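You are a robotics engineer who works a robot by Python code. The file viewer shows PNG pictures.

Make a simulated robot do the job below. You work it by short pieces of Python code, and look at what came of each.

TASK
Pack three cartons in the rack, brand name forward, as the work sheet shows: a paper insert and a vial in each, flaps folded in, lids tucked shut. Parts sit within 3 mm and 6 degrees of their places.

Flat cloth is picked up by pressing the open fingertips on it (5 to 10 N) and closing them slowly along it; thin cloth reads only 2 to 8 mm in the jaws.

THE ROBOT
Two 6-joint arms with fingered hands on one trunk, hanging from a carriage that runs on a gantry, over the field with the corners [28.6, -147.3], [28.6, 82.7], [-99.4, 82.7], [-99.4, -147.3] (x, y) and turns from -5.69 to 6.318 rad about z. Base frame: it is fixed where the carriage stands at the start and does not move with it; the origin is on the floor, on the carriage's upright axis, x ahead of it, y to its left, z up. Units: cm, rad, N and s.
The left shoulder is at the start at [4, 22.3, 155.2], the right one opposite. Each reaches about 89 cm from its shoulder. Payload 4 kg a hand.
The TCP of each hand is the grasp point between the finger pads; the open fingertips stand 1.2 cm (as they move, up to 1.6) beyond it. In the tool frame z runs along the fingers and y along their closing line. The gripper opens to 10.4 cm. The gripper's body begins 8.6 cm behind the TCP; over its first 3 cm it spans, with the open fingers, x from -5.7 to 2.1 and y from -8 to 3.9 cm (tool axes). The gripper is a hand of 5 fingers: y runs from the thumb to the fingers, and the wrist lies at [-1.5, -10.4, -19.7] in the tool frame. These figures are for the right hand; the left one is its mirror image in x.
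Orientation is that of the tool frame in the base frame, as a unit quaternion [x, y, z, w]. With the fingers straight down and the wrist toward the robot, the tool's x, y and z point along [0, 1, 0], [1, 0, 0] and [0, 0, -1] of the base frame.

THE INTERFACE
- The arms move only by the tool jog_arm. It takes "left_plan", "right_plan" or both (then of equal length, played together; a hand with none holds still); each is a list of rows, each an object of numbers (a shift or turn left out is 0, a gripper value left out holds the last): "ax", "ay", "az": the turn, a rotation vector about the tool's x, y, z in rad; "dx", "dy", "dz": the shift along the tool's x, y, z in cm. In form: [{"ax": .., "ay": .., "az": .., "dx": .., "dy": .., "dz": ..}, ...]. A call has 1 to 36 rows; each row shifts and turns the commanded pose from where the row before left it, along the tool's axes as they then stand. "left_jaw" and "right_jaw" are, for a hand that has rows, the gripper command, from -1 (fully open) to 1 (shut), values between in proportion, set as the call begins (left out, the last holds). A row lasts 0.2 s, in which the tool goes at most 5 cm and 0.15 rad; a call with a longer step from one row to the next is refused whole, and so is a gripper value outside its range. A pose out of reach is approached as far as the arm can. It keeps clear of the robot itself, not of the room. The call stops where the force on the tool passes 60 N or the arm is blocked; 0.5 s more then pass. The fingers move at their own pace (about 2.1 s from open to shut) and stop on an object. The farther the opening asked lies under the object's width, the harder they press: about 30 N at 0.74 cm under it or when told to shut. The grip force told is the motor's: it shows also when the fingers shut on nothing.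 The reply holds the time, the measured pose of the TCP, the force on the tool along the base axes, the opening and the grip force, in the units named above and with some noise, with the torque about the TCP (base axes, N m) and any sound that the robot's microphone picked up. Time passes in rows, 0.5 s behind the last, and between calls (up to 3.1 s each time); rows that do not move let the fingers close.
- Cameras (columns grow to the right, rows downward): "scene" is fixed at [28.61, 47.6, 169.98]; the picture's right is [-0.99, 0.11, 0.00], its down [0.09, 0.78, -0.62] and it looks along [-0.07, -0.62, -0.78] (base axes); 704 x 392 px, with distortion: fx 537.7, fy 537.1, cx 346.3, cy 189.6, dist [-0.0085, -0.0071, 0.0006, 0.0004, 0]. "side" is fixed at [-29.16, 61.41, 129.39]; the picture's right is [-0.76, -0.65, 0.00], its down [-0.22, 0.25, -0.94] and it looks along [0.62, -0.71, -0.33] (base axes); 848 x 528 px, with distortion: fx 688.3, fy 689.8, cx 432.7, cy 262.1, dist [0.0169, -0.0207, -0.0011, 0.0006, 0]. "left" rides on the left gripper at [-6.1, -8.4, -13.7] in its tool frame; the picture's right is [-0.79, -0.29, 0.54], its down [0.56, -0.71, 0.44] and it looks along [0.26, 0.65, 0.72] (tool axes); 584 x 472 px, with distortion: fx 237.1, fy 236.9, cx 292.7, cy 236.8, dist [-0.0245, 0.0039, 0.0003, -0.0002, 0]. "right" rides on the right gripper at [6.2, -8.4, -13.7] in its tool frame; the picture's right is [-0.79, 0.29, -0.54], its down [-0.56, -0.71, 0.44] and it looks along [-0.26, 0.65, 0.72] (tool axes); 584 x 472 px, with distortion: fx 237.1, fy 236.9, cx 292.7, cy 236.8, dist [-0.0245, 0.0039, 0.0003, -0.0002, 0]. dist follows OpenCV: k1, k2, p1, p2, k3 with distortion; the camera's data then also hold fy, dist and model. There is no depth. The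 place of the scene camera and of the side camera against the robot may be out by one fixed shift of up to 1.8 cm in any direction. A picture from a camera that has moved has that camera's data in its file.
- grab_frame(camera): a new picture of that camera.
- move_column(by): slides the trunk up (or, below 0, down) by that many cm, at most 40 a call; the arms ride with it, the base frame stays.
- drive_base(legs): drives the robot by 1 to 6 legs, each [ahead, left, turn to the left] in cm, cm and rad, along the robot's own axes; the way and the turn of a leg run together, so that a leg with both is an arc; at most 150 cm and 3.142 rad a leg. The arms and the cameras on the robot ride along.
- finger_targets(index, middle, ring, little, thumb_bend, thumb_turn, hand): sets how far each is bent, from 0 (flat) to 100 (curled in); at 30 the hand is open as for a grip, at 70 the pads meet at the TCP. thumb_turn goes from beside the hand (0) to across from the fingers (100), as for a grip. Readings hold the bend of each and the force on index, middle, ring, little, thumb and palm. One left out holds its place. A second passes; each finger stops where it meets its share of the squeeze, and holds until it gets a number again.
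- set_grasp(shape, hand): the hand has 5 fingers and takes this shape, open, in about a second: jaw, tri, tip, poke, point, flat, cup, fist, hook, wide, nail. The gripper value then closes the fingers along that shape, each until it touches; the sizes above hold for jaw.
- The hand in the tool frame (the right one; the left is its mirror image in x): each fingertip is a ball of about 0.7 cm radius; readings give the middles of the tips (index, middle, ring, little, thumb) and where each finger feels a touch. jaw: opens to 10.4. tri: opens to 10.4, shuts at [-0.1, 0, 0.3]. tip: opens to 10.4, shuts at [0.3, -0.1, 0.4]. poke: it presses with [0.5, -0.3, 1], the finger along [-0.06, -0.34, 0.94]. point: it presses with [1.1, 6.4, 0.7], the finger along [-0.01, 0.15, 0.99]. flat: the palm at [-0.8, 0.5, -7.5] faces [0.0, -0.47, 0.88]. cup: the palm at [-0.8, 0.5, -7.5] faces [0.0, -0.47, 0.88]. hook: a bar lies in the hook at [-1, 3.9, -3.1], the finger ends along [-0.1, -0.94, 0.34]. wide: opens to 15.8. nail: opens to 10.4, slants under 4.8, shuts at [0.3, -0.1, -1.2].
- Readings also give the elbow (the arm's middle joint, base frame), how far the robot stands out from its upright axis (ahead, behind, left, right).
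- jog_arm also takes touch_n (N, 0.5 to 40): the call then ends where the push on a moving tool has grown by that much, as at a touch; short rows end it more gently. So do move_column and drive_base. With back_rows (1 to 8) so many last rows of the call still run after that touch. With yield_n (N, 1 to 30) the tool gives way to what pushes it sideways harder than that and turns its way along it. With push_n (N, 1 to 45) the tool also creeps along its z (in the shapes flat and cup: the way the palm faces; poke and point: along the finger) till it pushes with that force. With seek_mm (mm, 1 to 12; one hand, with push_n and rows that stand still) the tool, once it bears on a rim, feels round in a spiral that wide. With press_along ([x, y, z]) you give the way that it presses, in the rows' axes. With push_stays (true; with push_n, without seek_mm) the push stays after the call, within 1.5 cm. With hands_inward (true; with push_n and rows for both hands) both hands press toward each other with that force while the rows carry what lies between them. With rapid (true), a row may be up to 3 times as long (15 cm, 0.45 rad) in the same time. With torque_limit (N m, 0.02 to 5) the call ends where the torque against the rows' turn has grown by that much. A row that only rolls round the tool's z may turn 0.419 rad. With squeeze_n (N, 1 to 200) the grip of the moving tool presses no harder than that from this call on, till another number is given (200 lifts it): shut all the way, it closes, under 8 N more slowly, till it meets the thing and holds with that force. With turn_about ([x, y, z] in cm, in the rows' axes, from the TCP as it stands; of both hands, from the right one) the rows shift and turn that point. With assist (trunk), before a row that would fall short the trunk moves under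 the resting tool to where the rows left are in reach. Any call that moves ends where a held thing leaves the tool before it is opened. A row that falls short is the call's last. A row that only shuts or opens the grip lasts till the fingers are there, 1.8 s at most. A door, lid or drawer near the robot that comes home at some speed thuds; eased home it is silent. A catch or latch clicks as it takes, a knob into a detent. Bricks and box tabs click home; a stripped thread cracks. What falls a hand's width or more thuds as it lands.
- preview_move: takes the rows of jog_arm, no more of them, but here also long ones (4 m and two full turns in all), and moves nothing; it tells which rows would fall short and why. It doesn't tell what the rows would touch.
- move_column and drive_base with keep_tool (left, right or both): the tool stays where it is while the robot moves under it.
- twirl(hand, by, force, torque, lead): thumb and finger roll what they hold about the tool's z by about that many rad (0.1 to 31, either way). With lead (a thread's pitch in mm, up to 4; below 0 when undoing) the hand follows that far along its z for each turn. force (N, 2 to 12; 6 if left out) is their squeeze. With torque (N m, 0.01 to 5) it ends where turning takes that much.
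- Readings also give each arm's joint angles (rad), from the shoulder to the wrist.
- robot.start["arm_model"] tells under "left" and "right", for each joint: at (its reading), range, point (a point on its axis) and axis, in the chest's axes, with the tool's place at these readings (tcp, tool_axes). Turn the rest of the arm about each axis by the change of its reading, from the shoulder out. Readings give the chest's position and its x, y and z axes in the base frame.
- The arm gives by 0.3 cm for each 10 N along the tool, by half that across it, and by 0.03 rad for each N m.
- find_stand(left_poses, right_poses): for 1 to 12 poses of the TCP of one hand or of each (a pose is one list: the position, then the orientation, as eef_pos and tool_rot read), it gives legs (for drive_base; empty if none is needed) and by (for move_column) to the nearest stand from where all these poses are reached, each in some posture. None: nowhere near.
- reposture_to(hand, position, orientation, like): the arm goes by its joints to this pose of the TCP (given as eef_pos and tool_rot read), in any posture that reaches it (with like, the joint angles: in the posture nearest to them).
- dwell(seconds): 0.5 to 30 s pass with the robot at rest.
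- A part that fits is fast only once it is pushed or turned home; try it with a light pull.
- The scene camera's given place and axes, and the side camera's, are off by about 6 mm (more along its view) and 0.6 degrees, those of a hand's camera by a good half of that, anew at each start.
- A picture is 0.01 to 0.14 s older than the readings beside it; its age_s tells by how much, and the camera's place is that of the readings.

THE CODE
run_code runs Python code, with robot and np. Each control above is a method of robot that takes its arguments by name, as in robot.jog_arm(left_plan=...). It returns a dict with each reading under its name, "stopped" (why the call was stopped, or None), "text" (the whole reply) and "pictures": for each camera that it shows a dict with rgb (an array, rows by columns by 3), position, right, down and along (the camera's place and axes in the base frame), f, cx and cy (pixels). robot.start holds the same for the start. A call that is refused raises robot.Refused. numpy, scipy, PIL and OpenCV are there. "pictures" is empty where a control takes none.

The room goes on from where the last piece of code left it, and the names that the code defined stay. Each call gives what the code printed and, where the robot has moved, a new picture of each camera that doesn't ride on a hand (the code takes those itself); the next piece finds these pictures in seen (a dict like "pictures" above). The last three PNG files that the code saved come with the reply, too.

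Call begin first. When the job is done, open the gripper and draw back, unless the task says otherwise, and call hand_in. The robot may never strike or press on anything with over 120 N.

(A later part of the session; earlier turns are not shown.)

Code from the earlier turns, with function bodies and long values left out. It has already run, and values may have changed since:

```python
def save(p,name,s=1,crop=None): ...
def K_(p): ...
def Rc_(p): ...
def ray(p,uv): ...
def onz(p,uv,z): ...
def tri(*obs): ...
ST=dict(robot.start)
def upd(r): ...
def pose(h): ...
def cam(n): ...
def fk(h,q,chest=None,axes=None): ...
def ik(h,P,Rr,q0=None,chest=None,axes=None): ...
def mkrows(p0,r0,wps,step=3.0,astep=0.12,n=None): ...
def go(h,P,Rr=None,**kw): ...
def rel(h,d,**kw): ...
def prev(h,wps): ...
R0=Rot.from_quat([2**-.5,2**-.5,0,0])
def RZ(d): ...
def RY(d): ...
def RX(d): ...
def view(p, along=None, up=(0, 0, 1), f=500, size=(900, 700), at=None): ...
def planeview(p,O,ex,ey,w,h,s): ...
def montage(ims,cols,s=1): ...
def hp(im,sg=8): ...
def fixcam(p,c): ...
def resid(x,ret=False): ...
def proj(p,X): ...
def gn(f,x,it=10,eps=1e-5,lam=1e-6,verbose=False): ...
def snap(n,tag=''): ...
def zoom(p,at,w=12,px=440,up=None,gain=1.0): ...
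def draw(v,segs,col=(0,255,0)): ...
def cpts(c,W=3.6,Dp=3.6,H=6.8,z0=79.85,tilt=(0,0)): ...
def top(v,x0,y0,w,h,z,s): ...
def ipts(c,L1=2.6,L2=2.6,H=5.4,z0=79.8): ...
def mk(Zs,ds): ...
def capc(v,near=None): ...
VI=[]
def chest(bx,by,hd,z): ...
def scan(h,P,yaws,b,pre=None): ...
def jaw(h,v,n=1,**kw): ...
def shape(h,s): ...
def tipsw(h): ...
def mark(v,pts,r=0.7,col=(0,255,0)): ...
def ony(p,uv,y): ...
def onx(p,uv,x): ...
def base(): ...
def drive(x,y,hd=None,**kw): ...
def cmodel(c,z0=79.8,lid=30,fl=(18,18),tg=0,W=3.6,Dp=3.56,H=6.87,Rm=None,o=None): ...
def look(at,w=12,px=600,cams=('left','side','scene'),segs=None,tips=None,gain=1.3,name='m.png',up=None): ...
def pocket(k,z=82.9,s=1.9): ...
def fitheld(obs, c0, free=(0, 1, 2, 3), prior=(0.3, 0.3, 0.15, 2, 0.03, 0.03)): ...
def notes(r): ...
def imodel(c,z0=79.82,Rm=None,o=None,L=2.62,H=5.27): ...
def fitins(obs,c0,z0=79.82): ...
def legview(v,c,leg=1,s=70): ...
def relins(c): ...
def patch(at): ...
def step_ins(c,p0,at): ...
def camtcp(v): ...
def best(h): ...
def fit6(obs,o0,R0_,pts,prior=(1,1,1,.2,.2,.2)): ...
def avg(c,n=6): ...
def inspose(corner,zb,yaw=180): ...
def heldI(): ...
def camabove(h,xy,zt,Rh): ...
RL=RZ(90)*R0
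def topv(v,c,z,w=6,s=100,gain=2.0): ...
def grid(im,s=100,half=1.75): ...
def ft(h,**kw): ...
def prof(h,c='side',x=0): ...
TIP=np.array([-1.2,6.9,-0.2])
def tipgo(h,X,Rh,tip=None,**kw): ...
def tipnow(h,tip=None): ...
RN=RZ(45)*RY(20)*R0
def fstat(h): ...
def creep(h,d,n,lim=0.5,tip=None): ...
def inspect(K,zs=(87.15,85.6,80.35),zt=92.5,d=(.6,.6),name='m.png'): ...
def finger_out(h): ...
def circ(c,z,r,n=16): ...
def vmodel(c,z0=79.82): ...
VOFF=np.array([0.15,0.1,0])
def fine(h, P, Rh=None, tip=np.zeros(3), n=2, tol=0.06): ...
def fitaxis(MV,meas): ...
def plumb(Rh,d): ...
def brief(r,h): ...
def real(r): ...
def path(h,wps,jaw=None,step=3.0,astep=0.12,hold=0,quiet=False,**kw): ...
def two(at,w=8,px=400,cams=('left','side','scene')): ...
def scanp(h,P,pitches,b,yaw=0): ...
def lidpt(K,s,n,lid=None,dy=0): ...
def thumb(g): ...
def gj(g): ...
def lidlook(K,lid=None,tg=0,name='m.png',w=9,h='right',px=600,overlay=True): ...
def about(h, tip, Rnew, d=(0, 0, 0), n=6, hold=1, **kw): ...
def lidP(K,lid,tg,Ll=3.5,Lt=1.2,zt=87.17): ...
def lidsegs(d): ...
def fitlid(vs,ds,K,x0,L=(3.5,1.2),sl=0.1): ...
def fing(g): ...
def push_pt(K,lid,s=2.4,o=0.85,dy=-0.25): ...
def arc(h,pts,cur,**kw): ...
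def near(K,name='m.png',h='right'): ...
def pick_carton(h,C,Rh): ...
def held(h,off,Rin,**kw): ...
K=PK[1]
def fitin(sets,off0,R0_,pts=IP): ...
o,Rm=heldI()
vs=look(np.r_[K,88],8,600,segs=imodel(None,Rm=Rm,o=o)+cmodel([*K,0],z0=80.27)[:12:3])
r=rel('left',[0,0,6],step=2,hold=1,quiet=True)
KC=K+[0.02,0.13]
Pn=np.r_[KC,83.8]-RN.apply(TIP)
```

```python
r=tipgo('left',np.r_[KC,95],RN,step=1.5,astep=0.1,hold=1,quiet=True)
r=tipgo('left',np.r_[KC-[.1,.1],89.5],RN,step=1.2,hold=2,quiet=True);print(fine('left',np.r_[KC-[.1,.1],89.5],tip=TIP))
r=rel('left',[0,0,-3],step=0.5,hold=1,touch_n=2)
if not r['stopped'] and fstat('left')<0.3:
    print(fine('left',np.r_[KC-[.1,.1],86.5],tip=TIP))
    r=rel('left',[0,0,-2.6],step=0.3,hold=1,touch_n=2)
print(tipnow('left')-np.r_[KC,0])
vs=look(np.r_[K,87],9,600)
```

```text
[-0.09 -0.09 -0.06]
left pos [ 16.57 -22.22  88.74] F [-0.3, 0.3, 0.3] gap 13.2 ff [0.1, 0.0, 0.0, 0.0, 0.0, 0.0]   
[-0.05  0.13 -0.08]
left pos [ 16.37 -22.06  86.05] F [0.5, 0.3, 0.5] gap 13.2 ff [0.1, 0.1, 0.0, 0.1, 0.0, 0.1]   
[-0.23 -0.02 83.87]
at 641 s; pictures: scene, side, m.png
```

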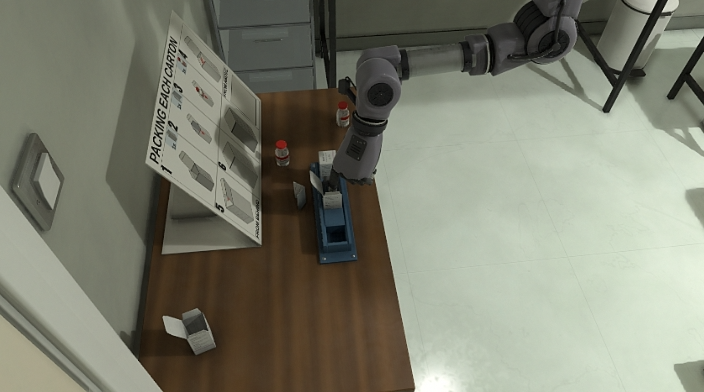

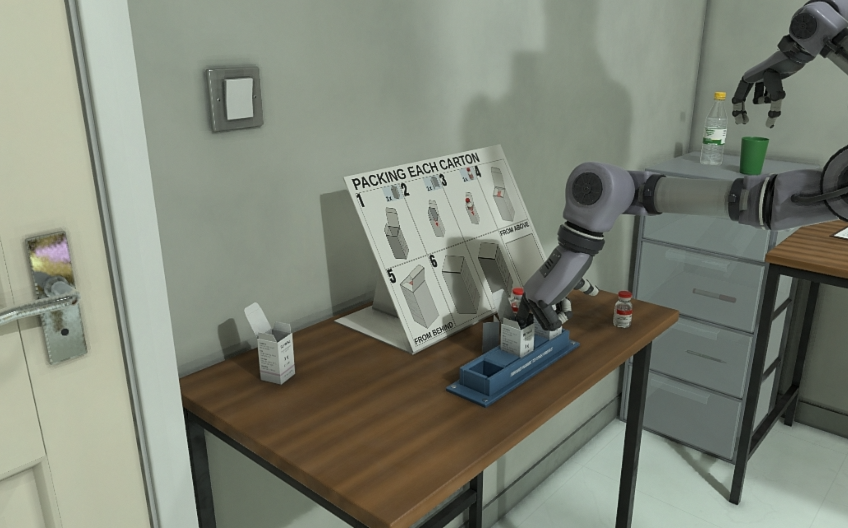

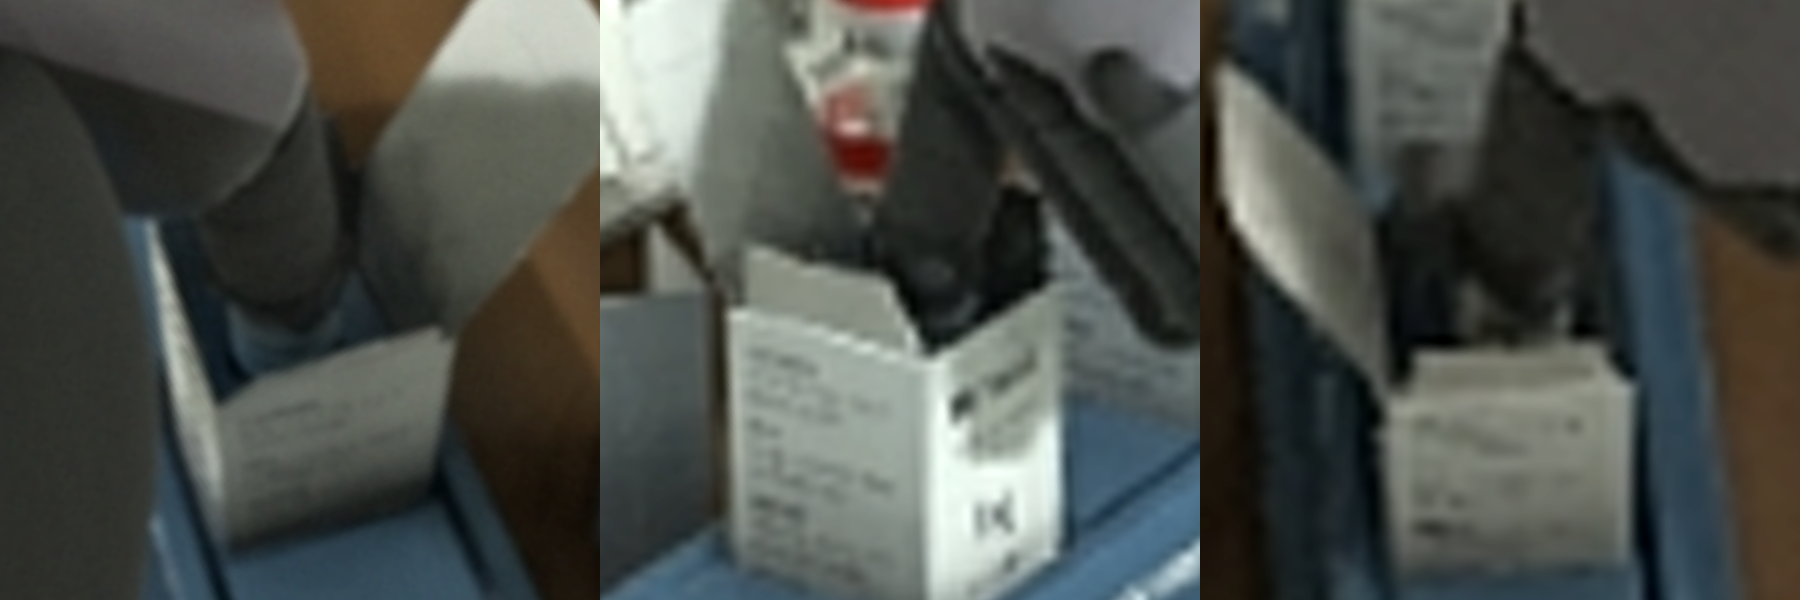

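```python
r=rel('left',[0.55,0.38,0],step=0.15,hold=0,quiet=True);print(fstat('left'),tipnow('left')-np.r_[KC,0])
creep('left',[0.07,0.07,0],12,lim=0.5)
print(tipnow('left')-np.r_[KC,0])
r=rel('left',[-0.75,-0.75,0],step=0.15,hold=0,quiet=True)
r=rel('left',[0,0,6],step=0.7,hold=0,quiet=True)
r=rel('left',[0,0,5],step=1.5,hold=0,quiet=True)
r=go('left',np.array([16,-14,99]),RL,step=2,astep=0.1,hold=1,quiet=True)
shape('left','tri');jaw('left',0.2,6);print(ST['left_bend'])
v=inspect(K)
```

```text
0.1 [ 0.27  0.32 83.87]
creep 11 of 12 tip [ 23.02 -17.24  83.95] ff [1.5, 0.0, 0.1, 0.0, 0.0, 0.0] [[-1.21, 7.31, -0.48], None, None, None, None] []
[ 1.    1.03 83.95]
[54.0, 54.0, 95.0, 96.0, 54.0, 100.0]
[ 22.5  -17.79 106.13]
at 661 s; pictures: scene, side, m.png
```

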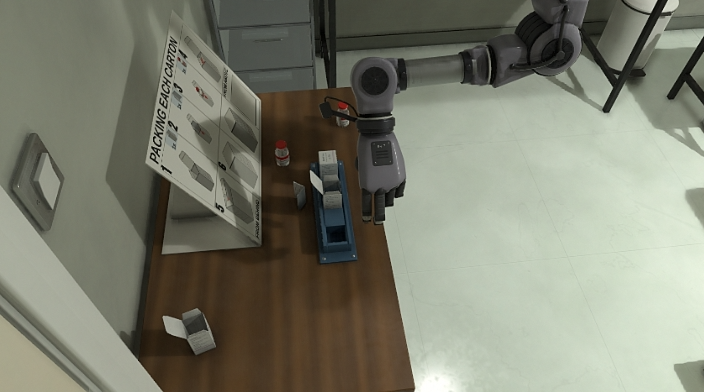

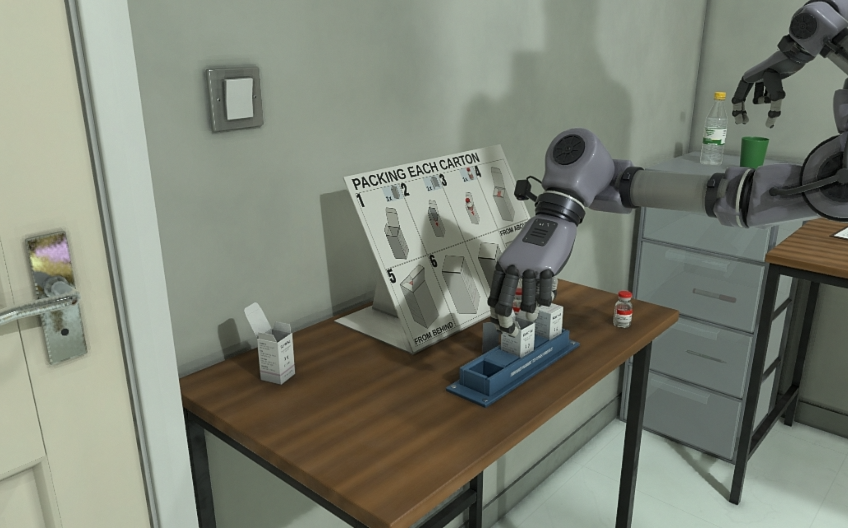

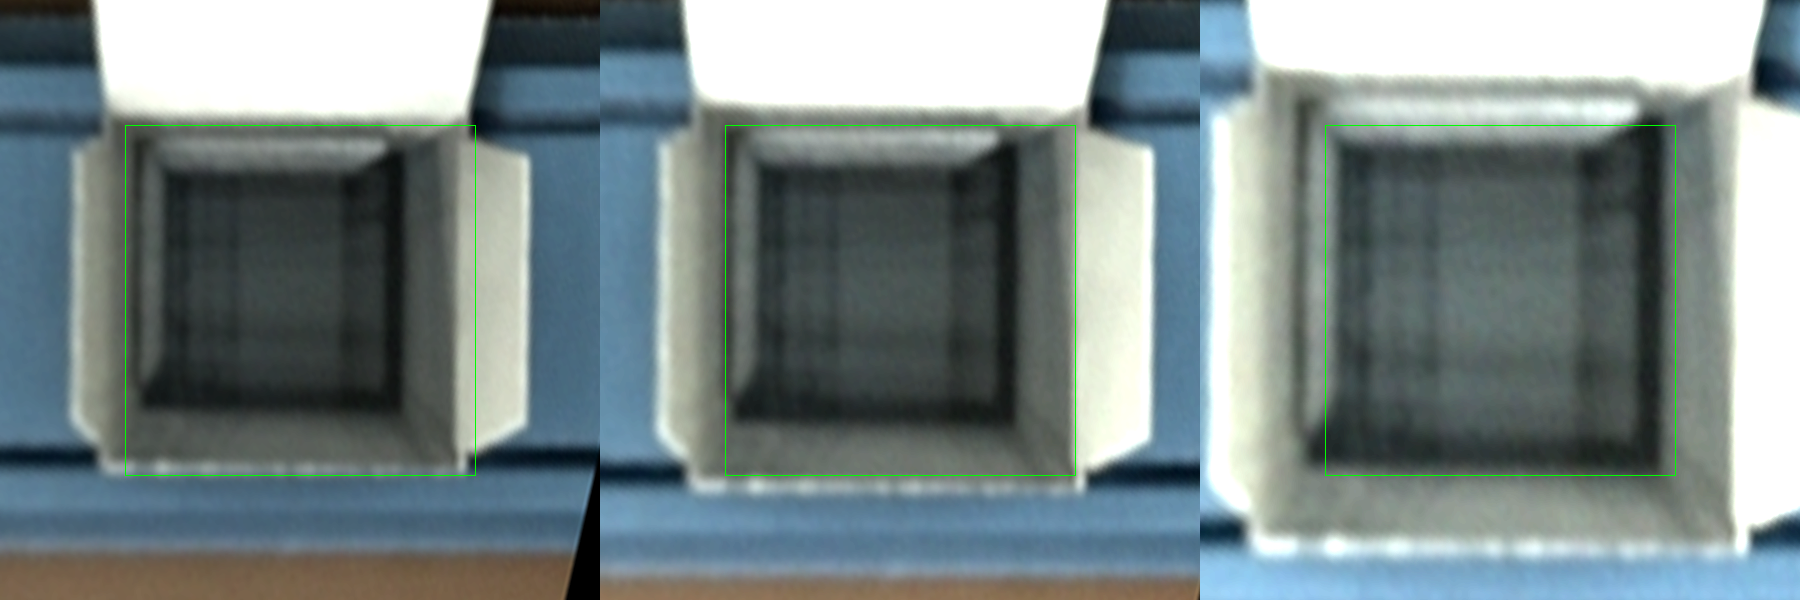

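```python
KC=K+[0.05,0.15]
r=go('left',np.array([21,-18.5,99]),RL,step=2,hold=1,quiet=True)
V=np.array(VI[1][:2])
r=drive(-12,V[1]-37,0)
print(pose('left')[0],pose('right')[0],VOFF)
PV=np.r_[V,89]-RL.apply(VOFF)
r=go('left',PV+[0,0,5],RL,step=1.5,hold=2,quiet=True)
Za=two(np.r_[V,83.5],9,600)
r=go('left',PV,RL,step=1,hold=2,quiet=True);print(fine('left',PV))
Zb=two(np.r_[V,83.5],9,600)
save(montage([draw(z,vmodel(V)) for z in Za+Zb],3),'m.png')
```

```text
base [-12.18 -69.61  -0.09] None []
[ 28.7  -32.29  99.08] [  20.8  -100.95  111.16] [0.15 0.1  0.  ]
[0.06 0.04 0.19]
at 668 s; pictures: scene, side, m.png
```

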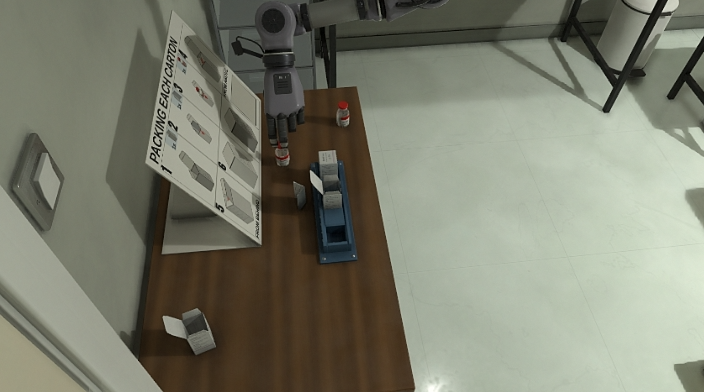

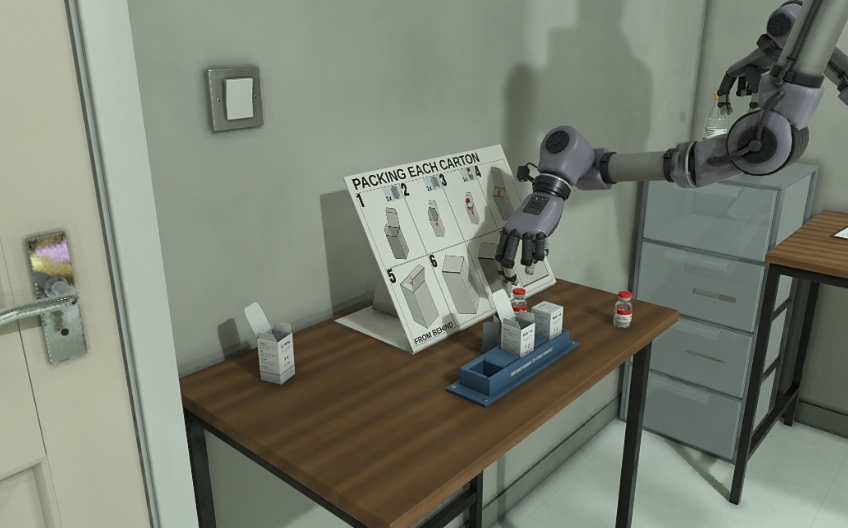

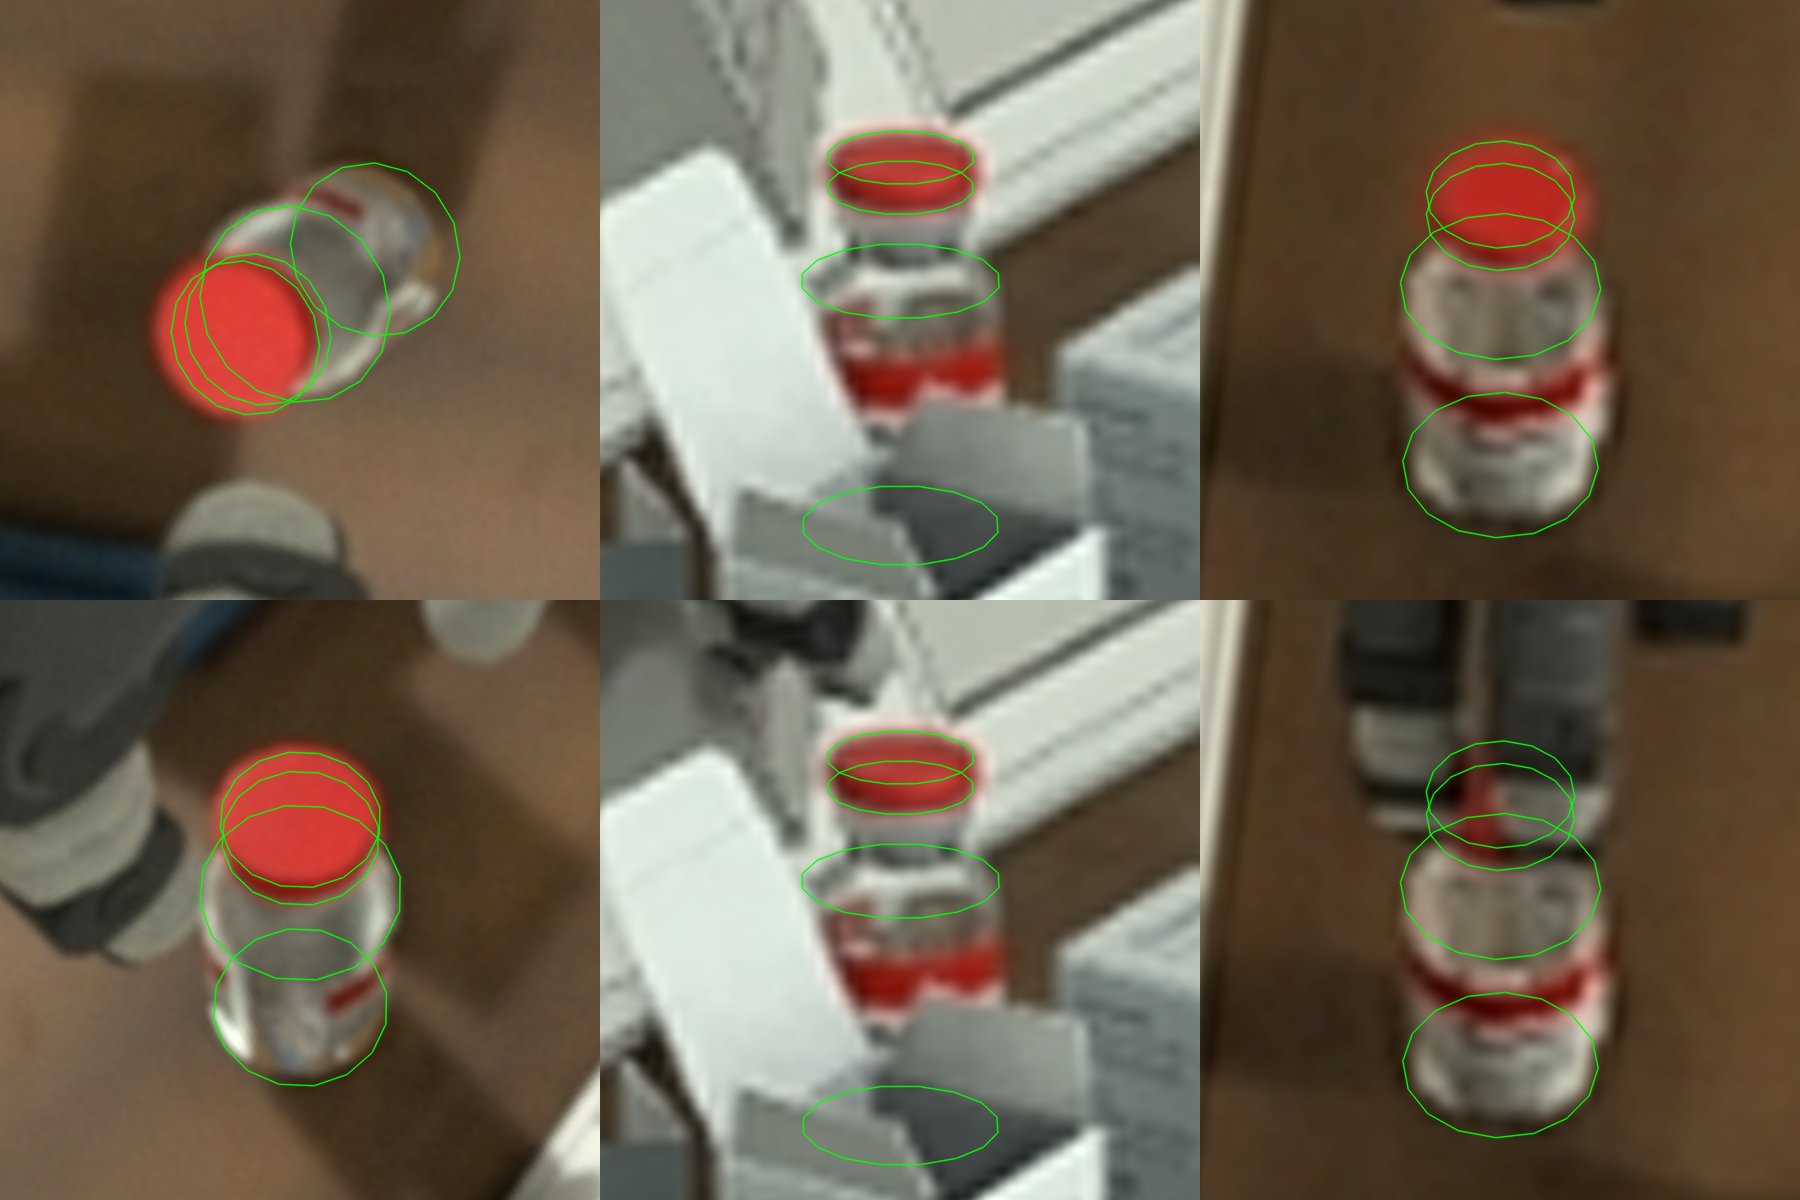

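```python
V=V+[-0.06,0]
PV=np.r_[V,85.8]-RL.apply(VOFF)
r=rel('left',[-0.06,0,-3.2],step=0.6,hold=1,touch_n=3);print(fine('left',PV))
jaw('left',0.44,3);print(ST['left_finger_gap'],ST['left_finger forces'])
r=jaw('left',1,6,squeeze_n=5);brief(r,'left')
Za=two(np.r_[V,84],9,600)
r=rel('left',[0,0,3],step=0.6,hold=1,quiet=True)
r=rel('left',[0,0,9],step=1.5,hold=2)
p,q=best('left');c=p+q.apply(VOFF)
Zb=two(c-[0,0,2],9,600)
save(montage([draw(z,vmodel(V)) for z in Za]+[draw(z,vmodel(c[:2],c[2]-5.98)) for z in Zb],3),'m.png')
```

```text
left pos [ 31.79 -32.7   85.9 ] F [0.6, -0.7, 0.7] gap 4.14 ff [0.1, 0.1, 0.1, 0.0, 0.0, 0.0]   
[-0.18 -0.05 -0.08]
2.93 [0.1, 0.1, 0.0, 0.1, 0.0, 0.1]
left pos [ 31.55 -32.7   85.84] F [0.17, 0.23, 0.19] gap 1.56 ff [2.1, 2.5, 0.0, 0.0, 4.7, 0.0]   [[-0.51, 1.13, 0.2], [0.62, 1.02, 0.23], None, None, [0.15, -1.04, 0.25]]
left pos [ 31.6  -32.75  97.8 ] F [-0.45, -0.1, -0.06] gap 1.58 ff [2.4, 2.0, 0.1, 0.0, 4.6, 0.0]   [[-0.55, 1.14, 0.22], [0.71, 0.9, 0.2], None, None, [-0.05, -0.85, 0.17]]
at 676 s; pictures: scene, side, m.png
```

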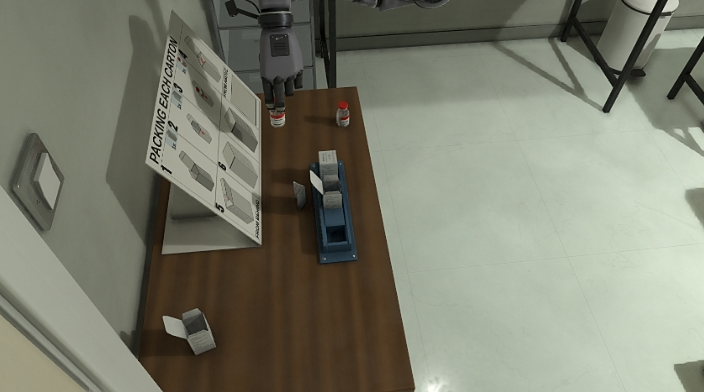

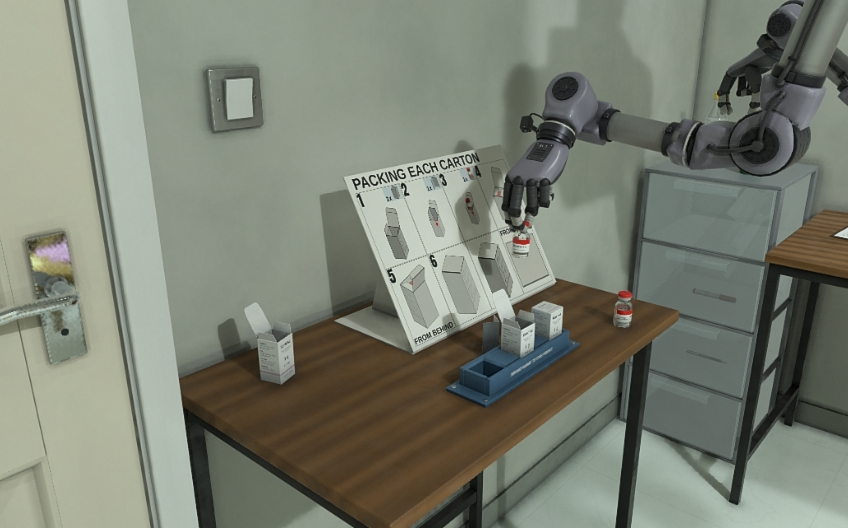

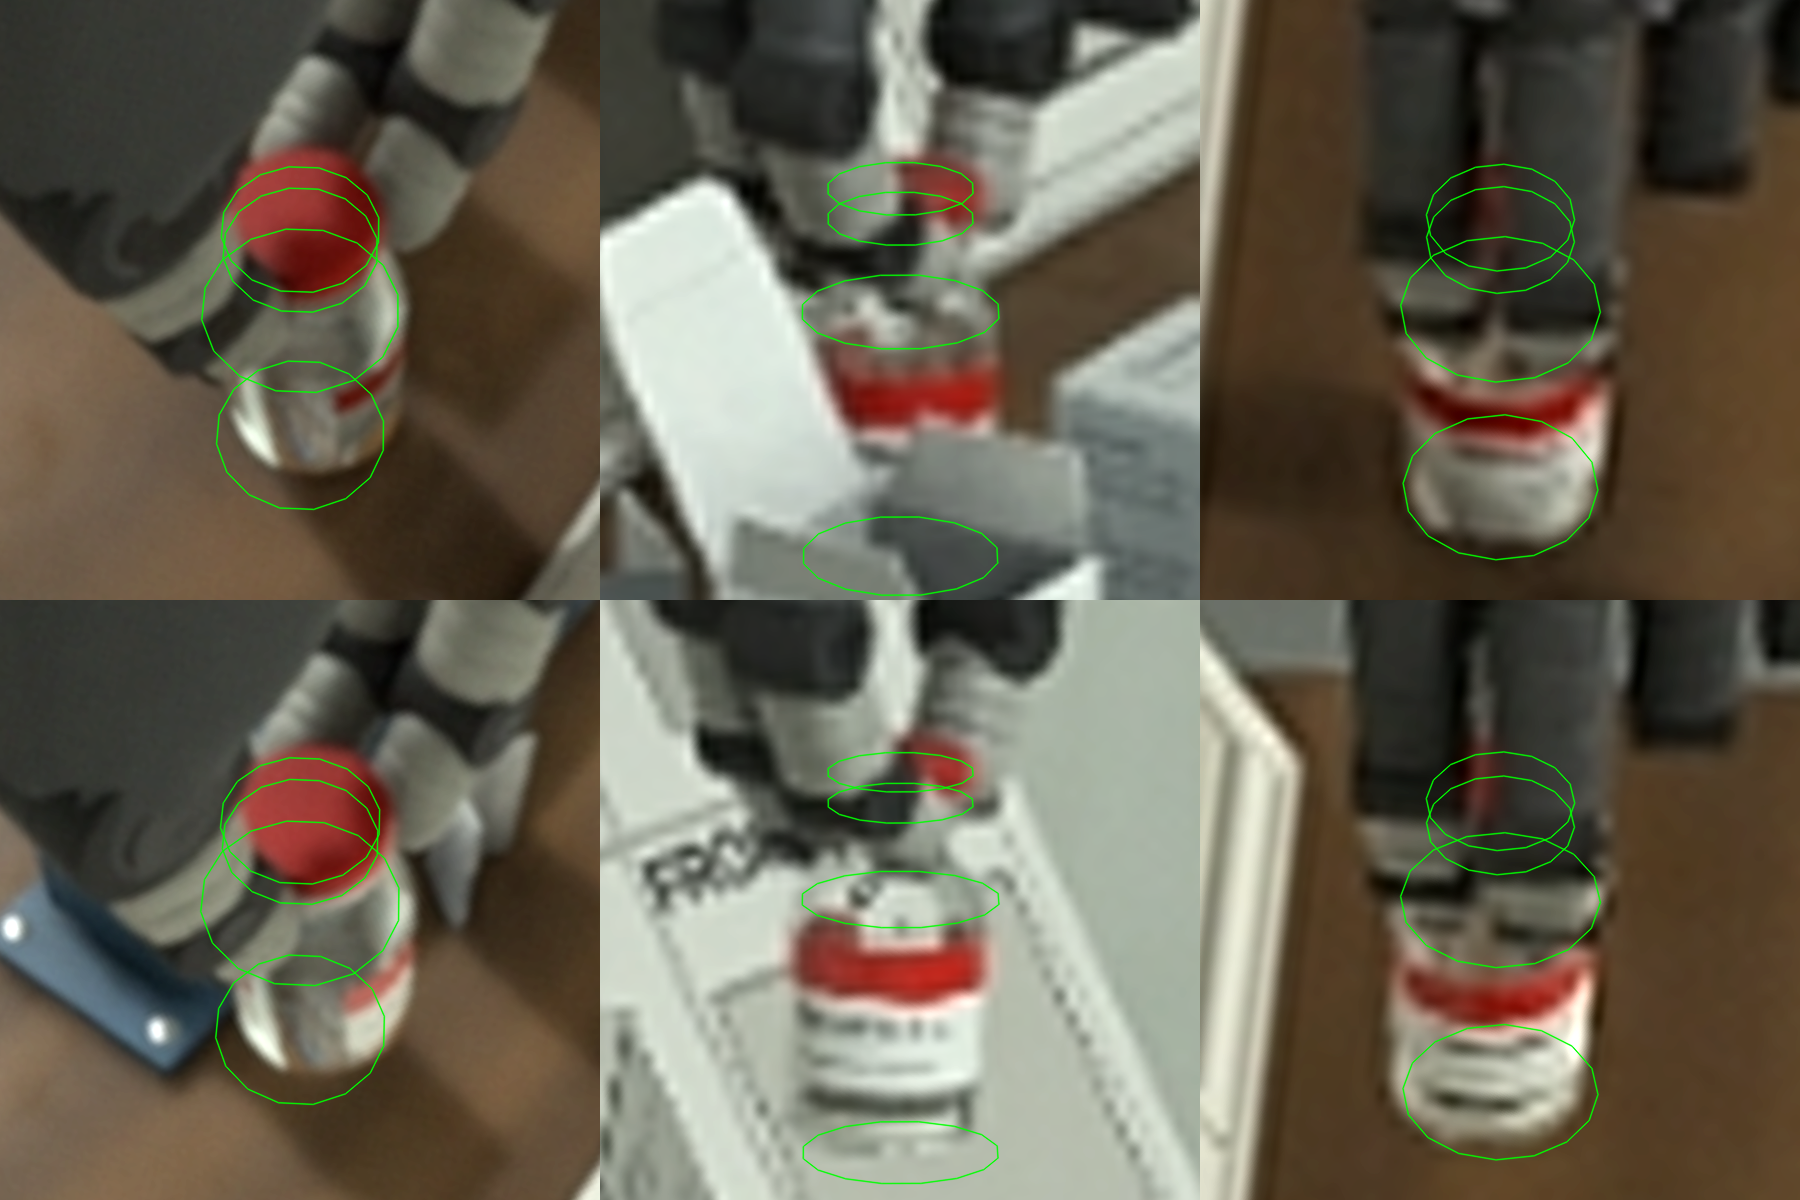

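```python
r=rel('left',[-3,0,2],step=1.5,hold=0,quiet=True)
r=drive(-20,K[1]-37,0)
def vialviews(P,yaws=(100,55,10)):
    MV=[]
    for y in yaws:
        r=go('left',P,RZ(y)*R0,step=2,astep=0.1,hold=3,quiet=True)
        p,q=best('left');z=zoom(snap('side'),p+q.apply([0.15,0,3]),600/70,600,gain=1.0);z['h']=(p,q);MV.append(z)
    ims=[]
    for z in MV:
        p,q=z['h'];ims.append(draw(z,[(p+q.apply([.15,0,.15]),p+q.apply([.15,0,5.65]))]))
    save(montage(ims,3),'m.png');return MV
MV=vialviews(np.array([16,-17,96.]));print(ST['left_finger forces'],ST['left_touch'])
```

```text
base [-20.18 -55.34   0.01] None ['left_touch: [[-0.45, 1.14, 0.21], [0.75, 1.04, 0.23], -, -, [0.09, -0.87, 0.19]]']
[2.2, 2.7, 0.0, 0.0, 4.4, 0.0] [[-0.52, 1.04, 0.26], [0.64, 1.06, 0.26], None, None, [0.16, -0.88, 0.17]]
at 686 s; pictures: scene, side, m.png
```

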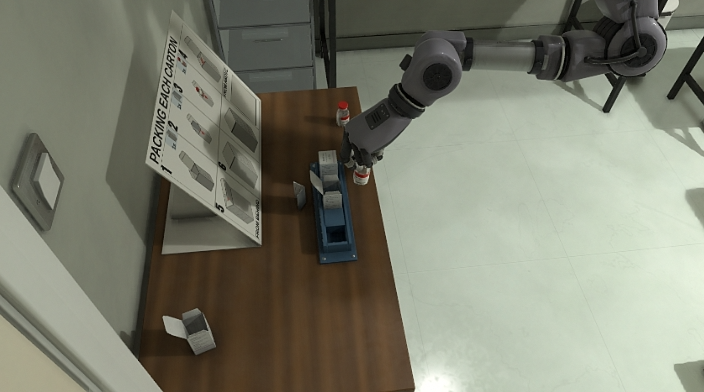

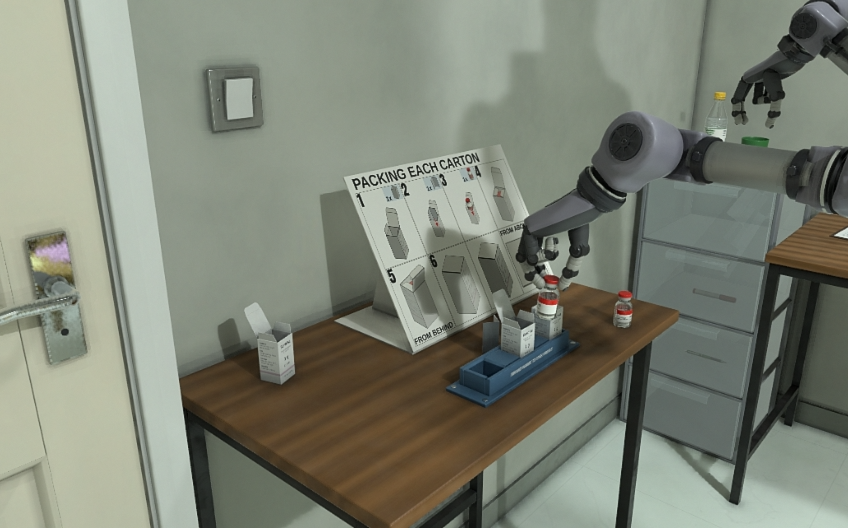

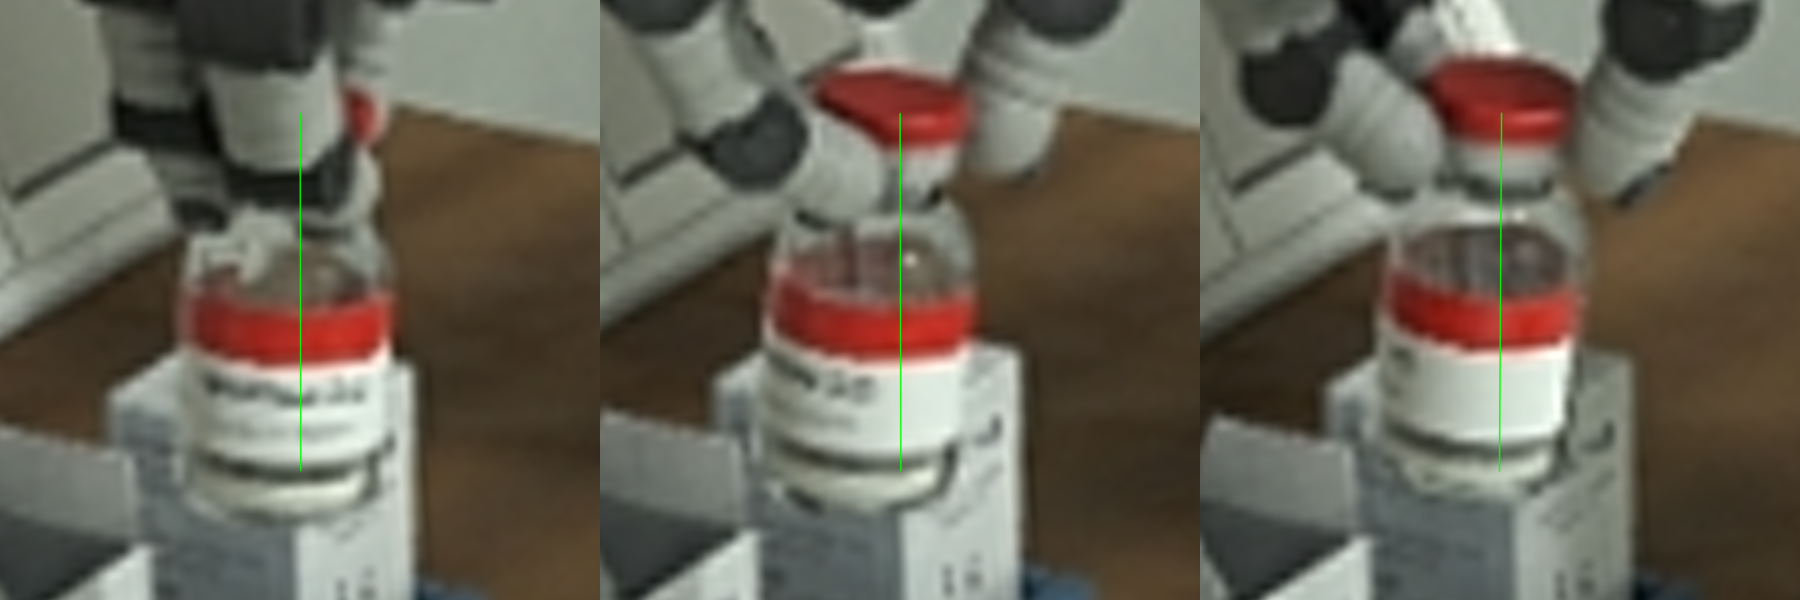

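```python
c,d=fitaxis(MV,[[(288,315),(283,440)],[(294,105),(271.5,310),(260,430)],[(300.5,100),(282,300),(272,420)]])
VB=c+d*5.6;RV=plumb(RL,d);print(VB,(RV*R0.inv()).as_euler('ZYX',degrees=True))
AIM=KC+[-0.13,-0.15]
r=tipgo('left',np.r_[AIM-[2,0],91.5],RV,tip=VB,step=2,astep=0.1,hold=0,quiet=True)
r=tipgo('left',np.r_[AIM,89.3],RV,tip=VB,step=1,hold=2,quiet=True);print(fine('left',np.r_[AIM,89.3],tip=VB))
def vlook(name='m.png'):
    p,q=best('left');b=p+q.apply(VB);print('bottom',b-np.r_[KC,0])
    vs=look(np.r_[KC,89],9,600,segs=vmodel(b[:2],b[2]-0.1)+cmodel([*KC,0],z0=80.27)[:12:3],name=name,gain=1.2);save(montage(vs,3),'m2.png');return vs
vs=vlook()
```

```text
[ 0.16  0.02 -0.03  0.1 ] [-1.6   5.51] 0.8970516730533188
[0.   0.55 5.72] [90.08  5.49  1.6 ]
[ 0.21 -0.08  0.08]
bottom [-0.21 -0.33 89.32]
at 691 s; pictures: scene, side, m.png, m2.png
```

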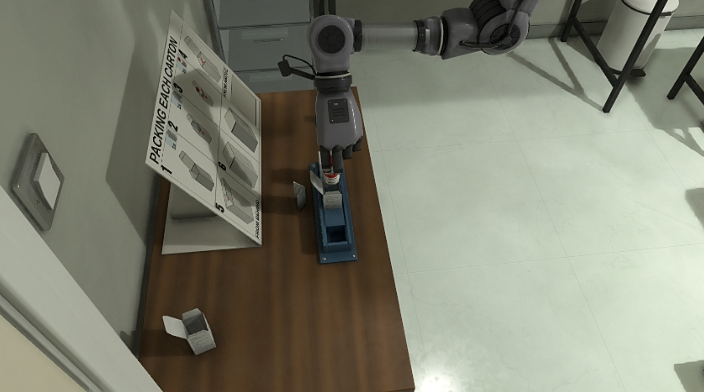

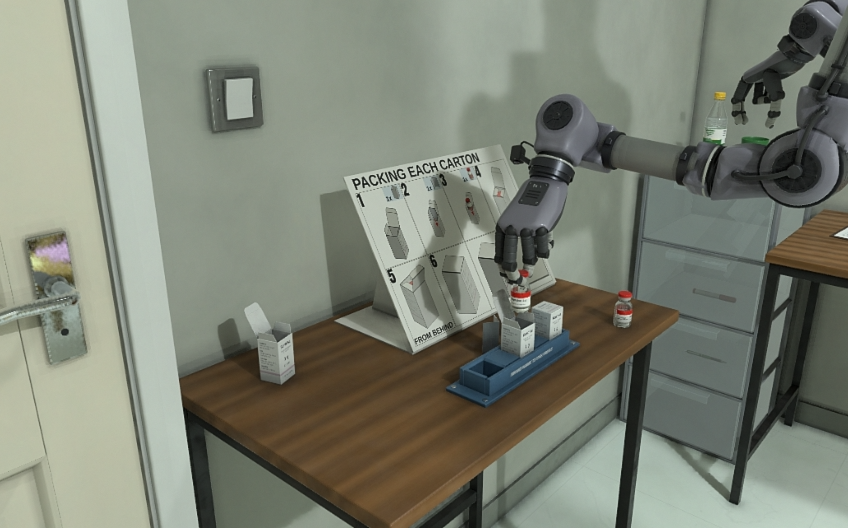

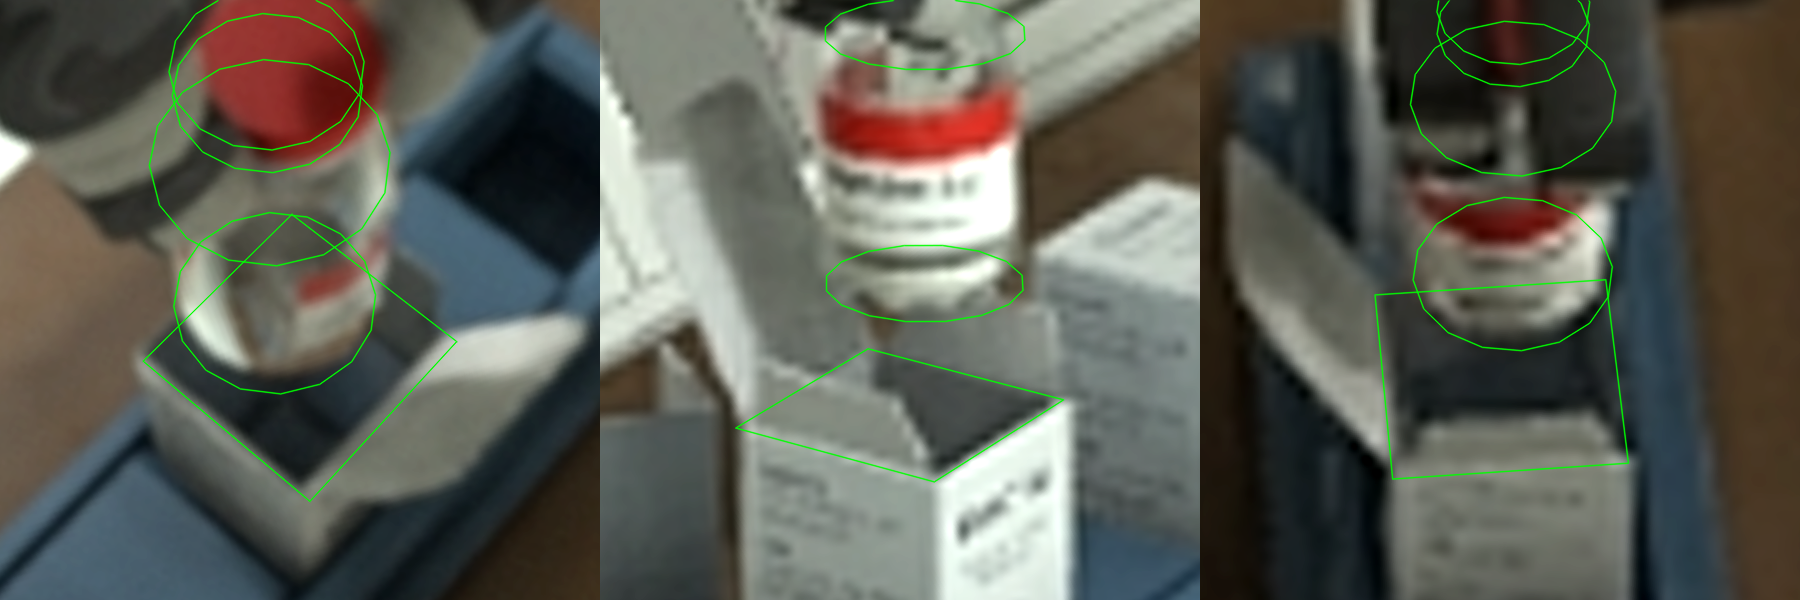

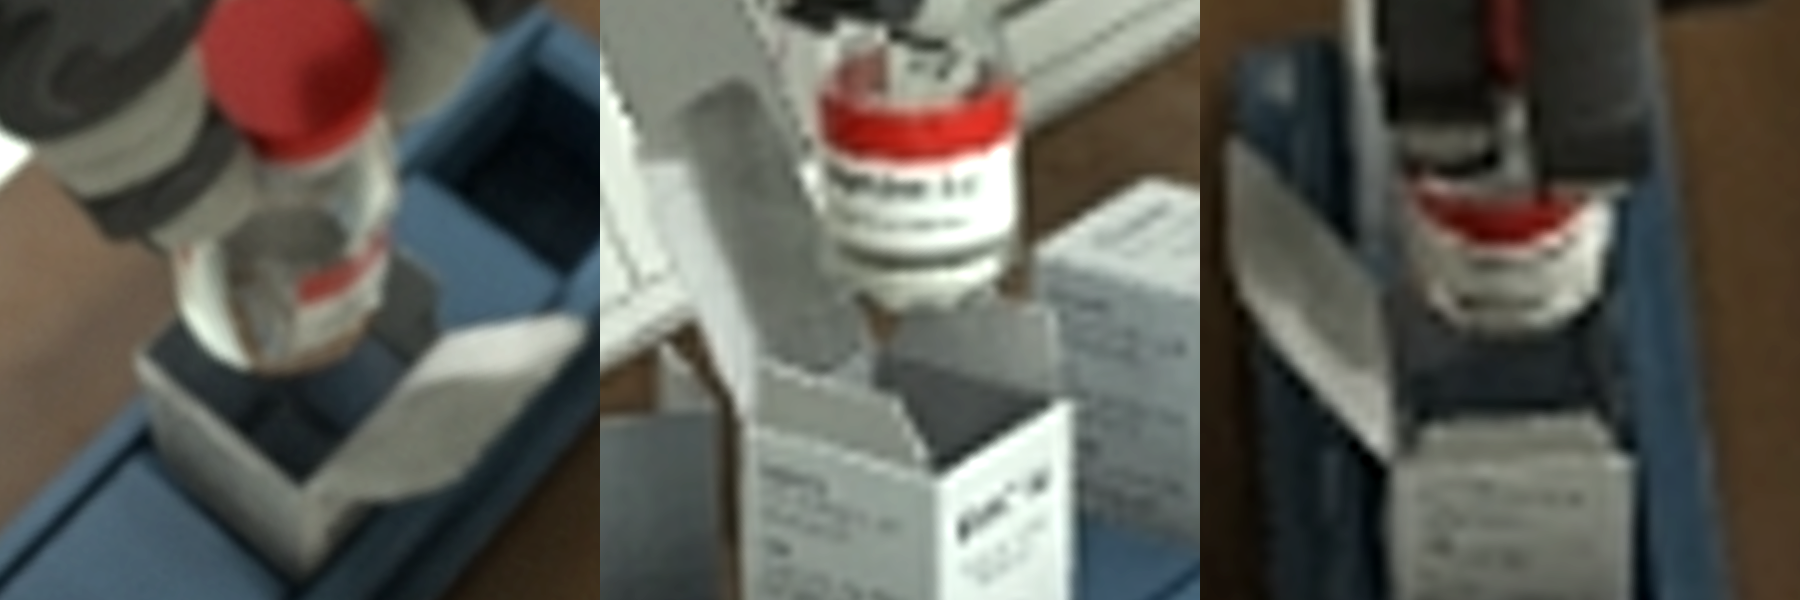

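```python
r=rel('left',[0,0,-2.7],step=0.3,hold=1,touch_n=2.5)
vs=vlook()
```

```text
left pos [ 22.26 -18.66  92.43] F [1.2, 0.1, 0.2] gap 1.63 ff [2.4, 2.3, 0.0, 0.1, 4.0, 0.1]   [[-0.5, 1.11, 0.17], [0.7, 0.99, 0.28], None, None, [0.14, -1.0, 0.19]]
bottom [-0.03 -0.35 86.72]
at 693 s; pictures: scene, side, m.png, m2.png
```

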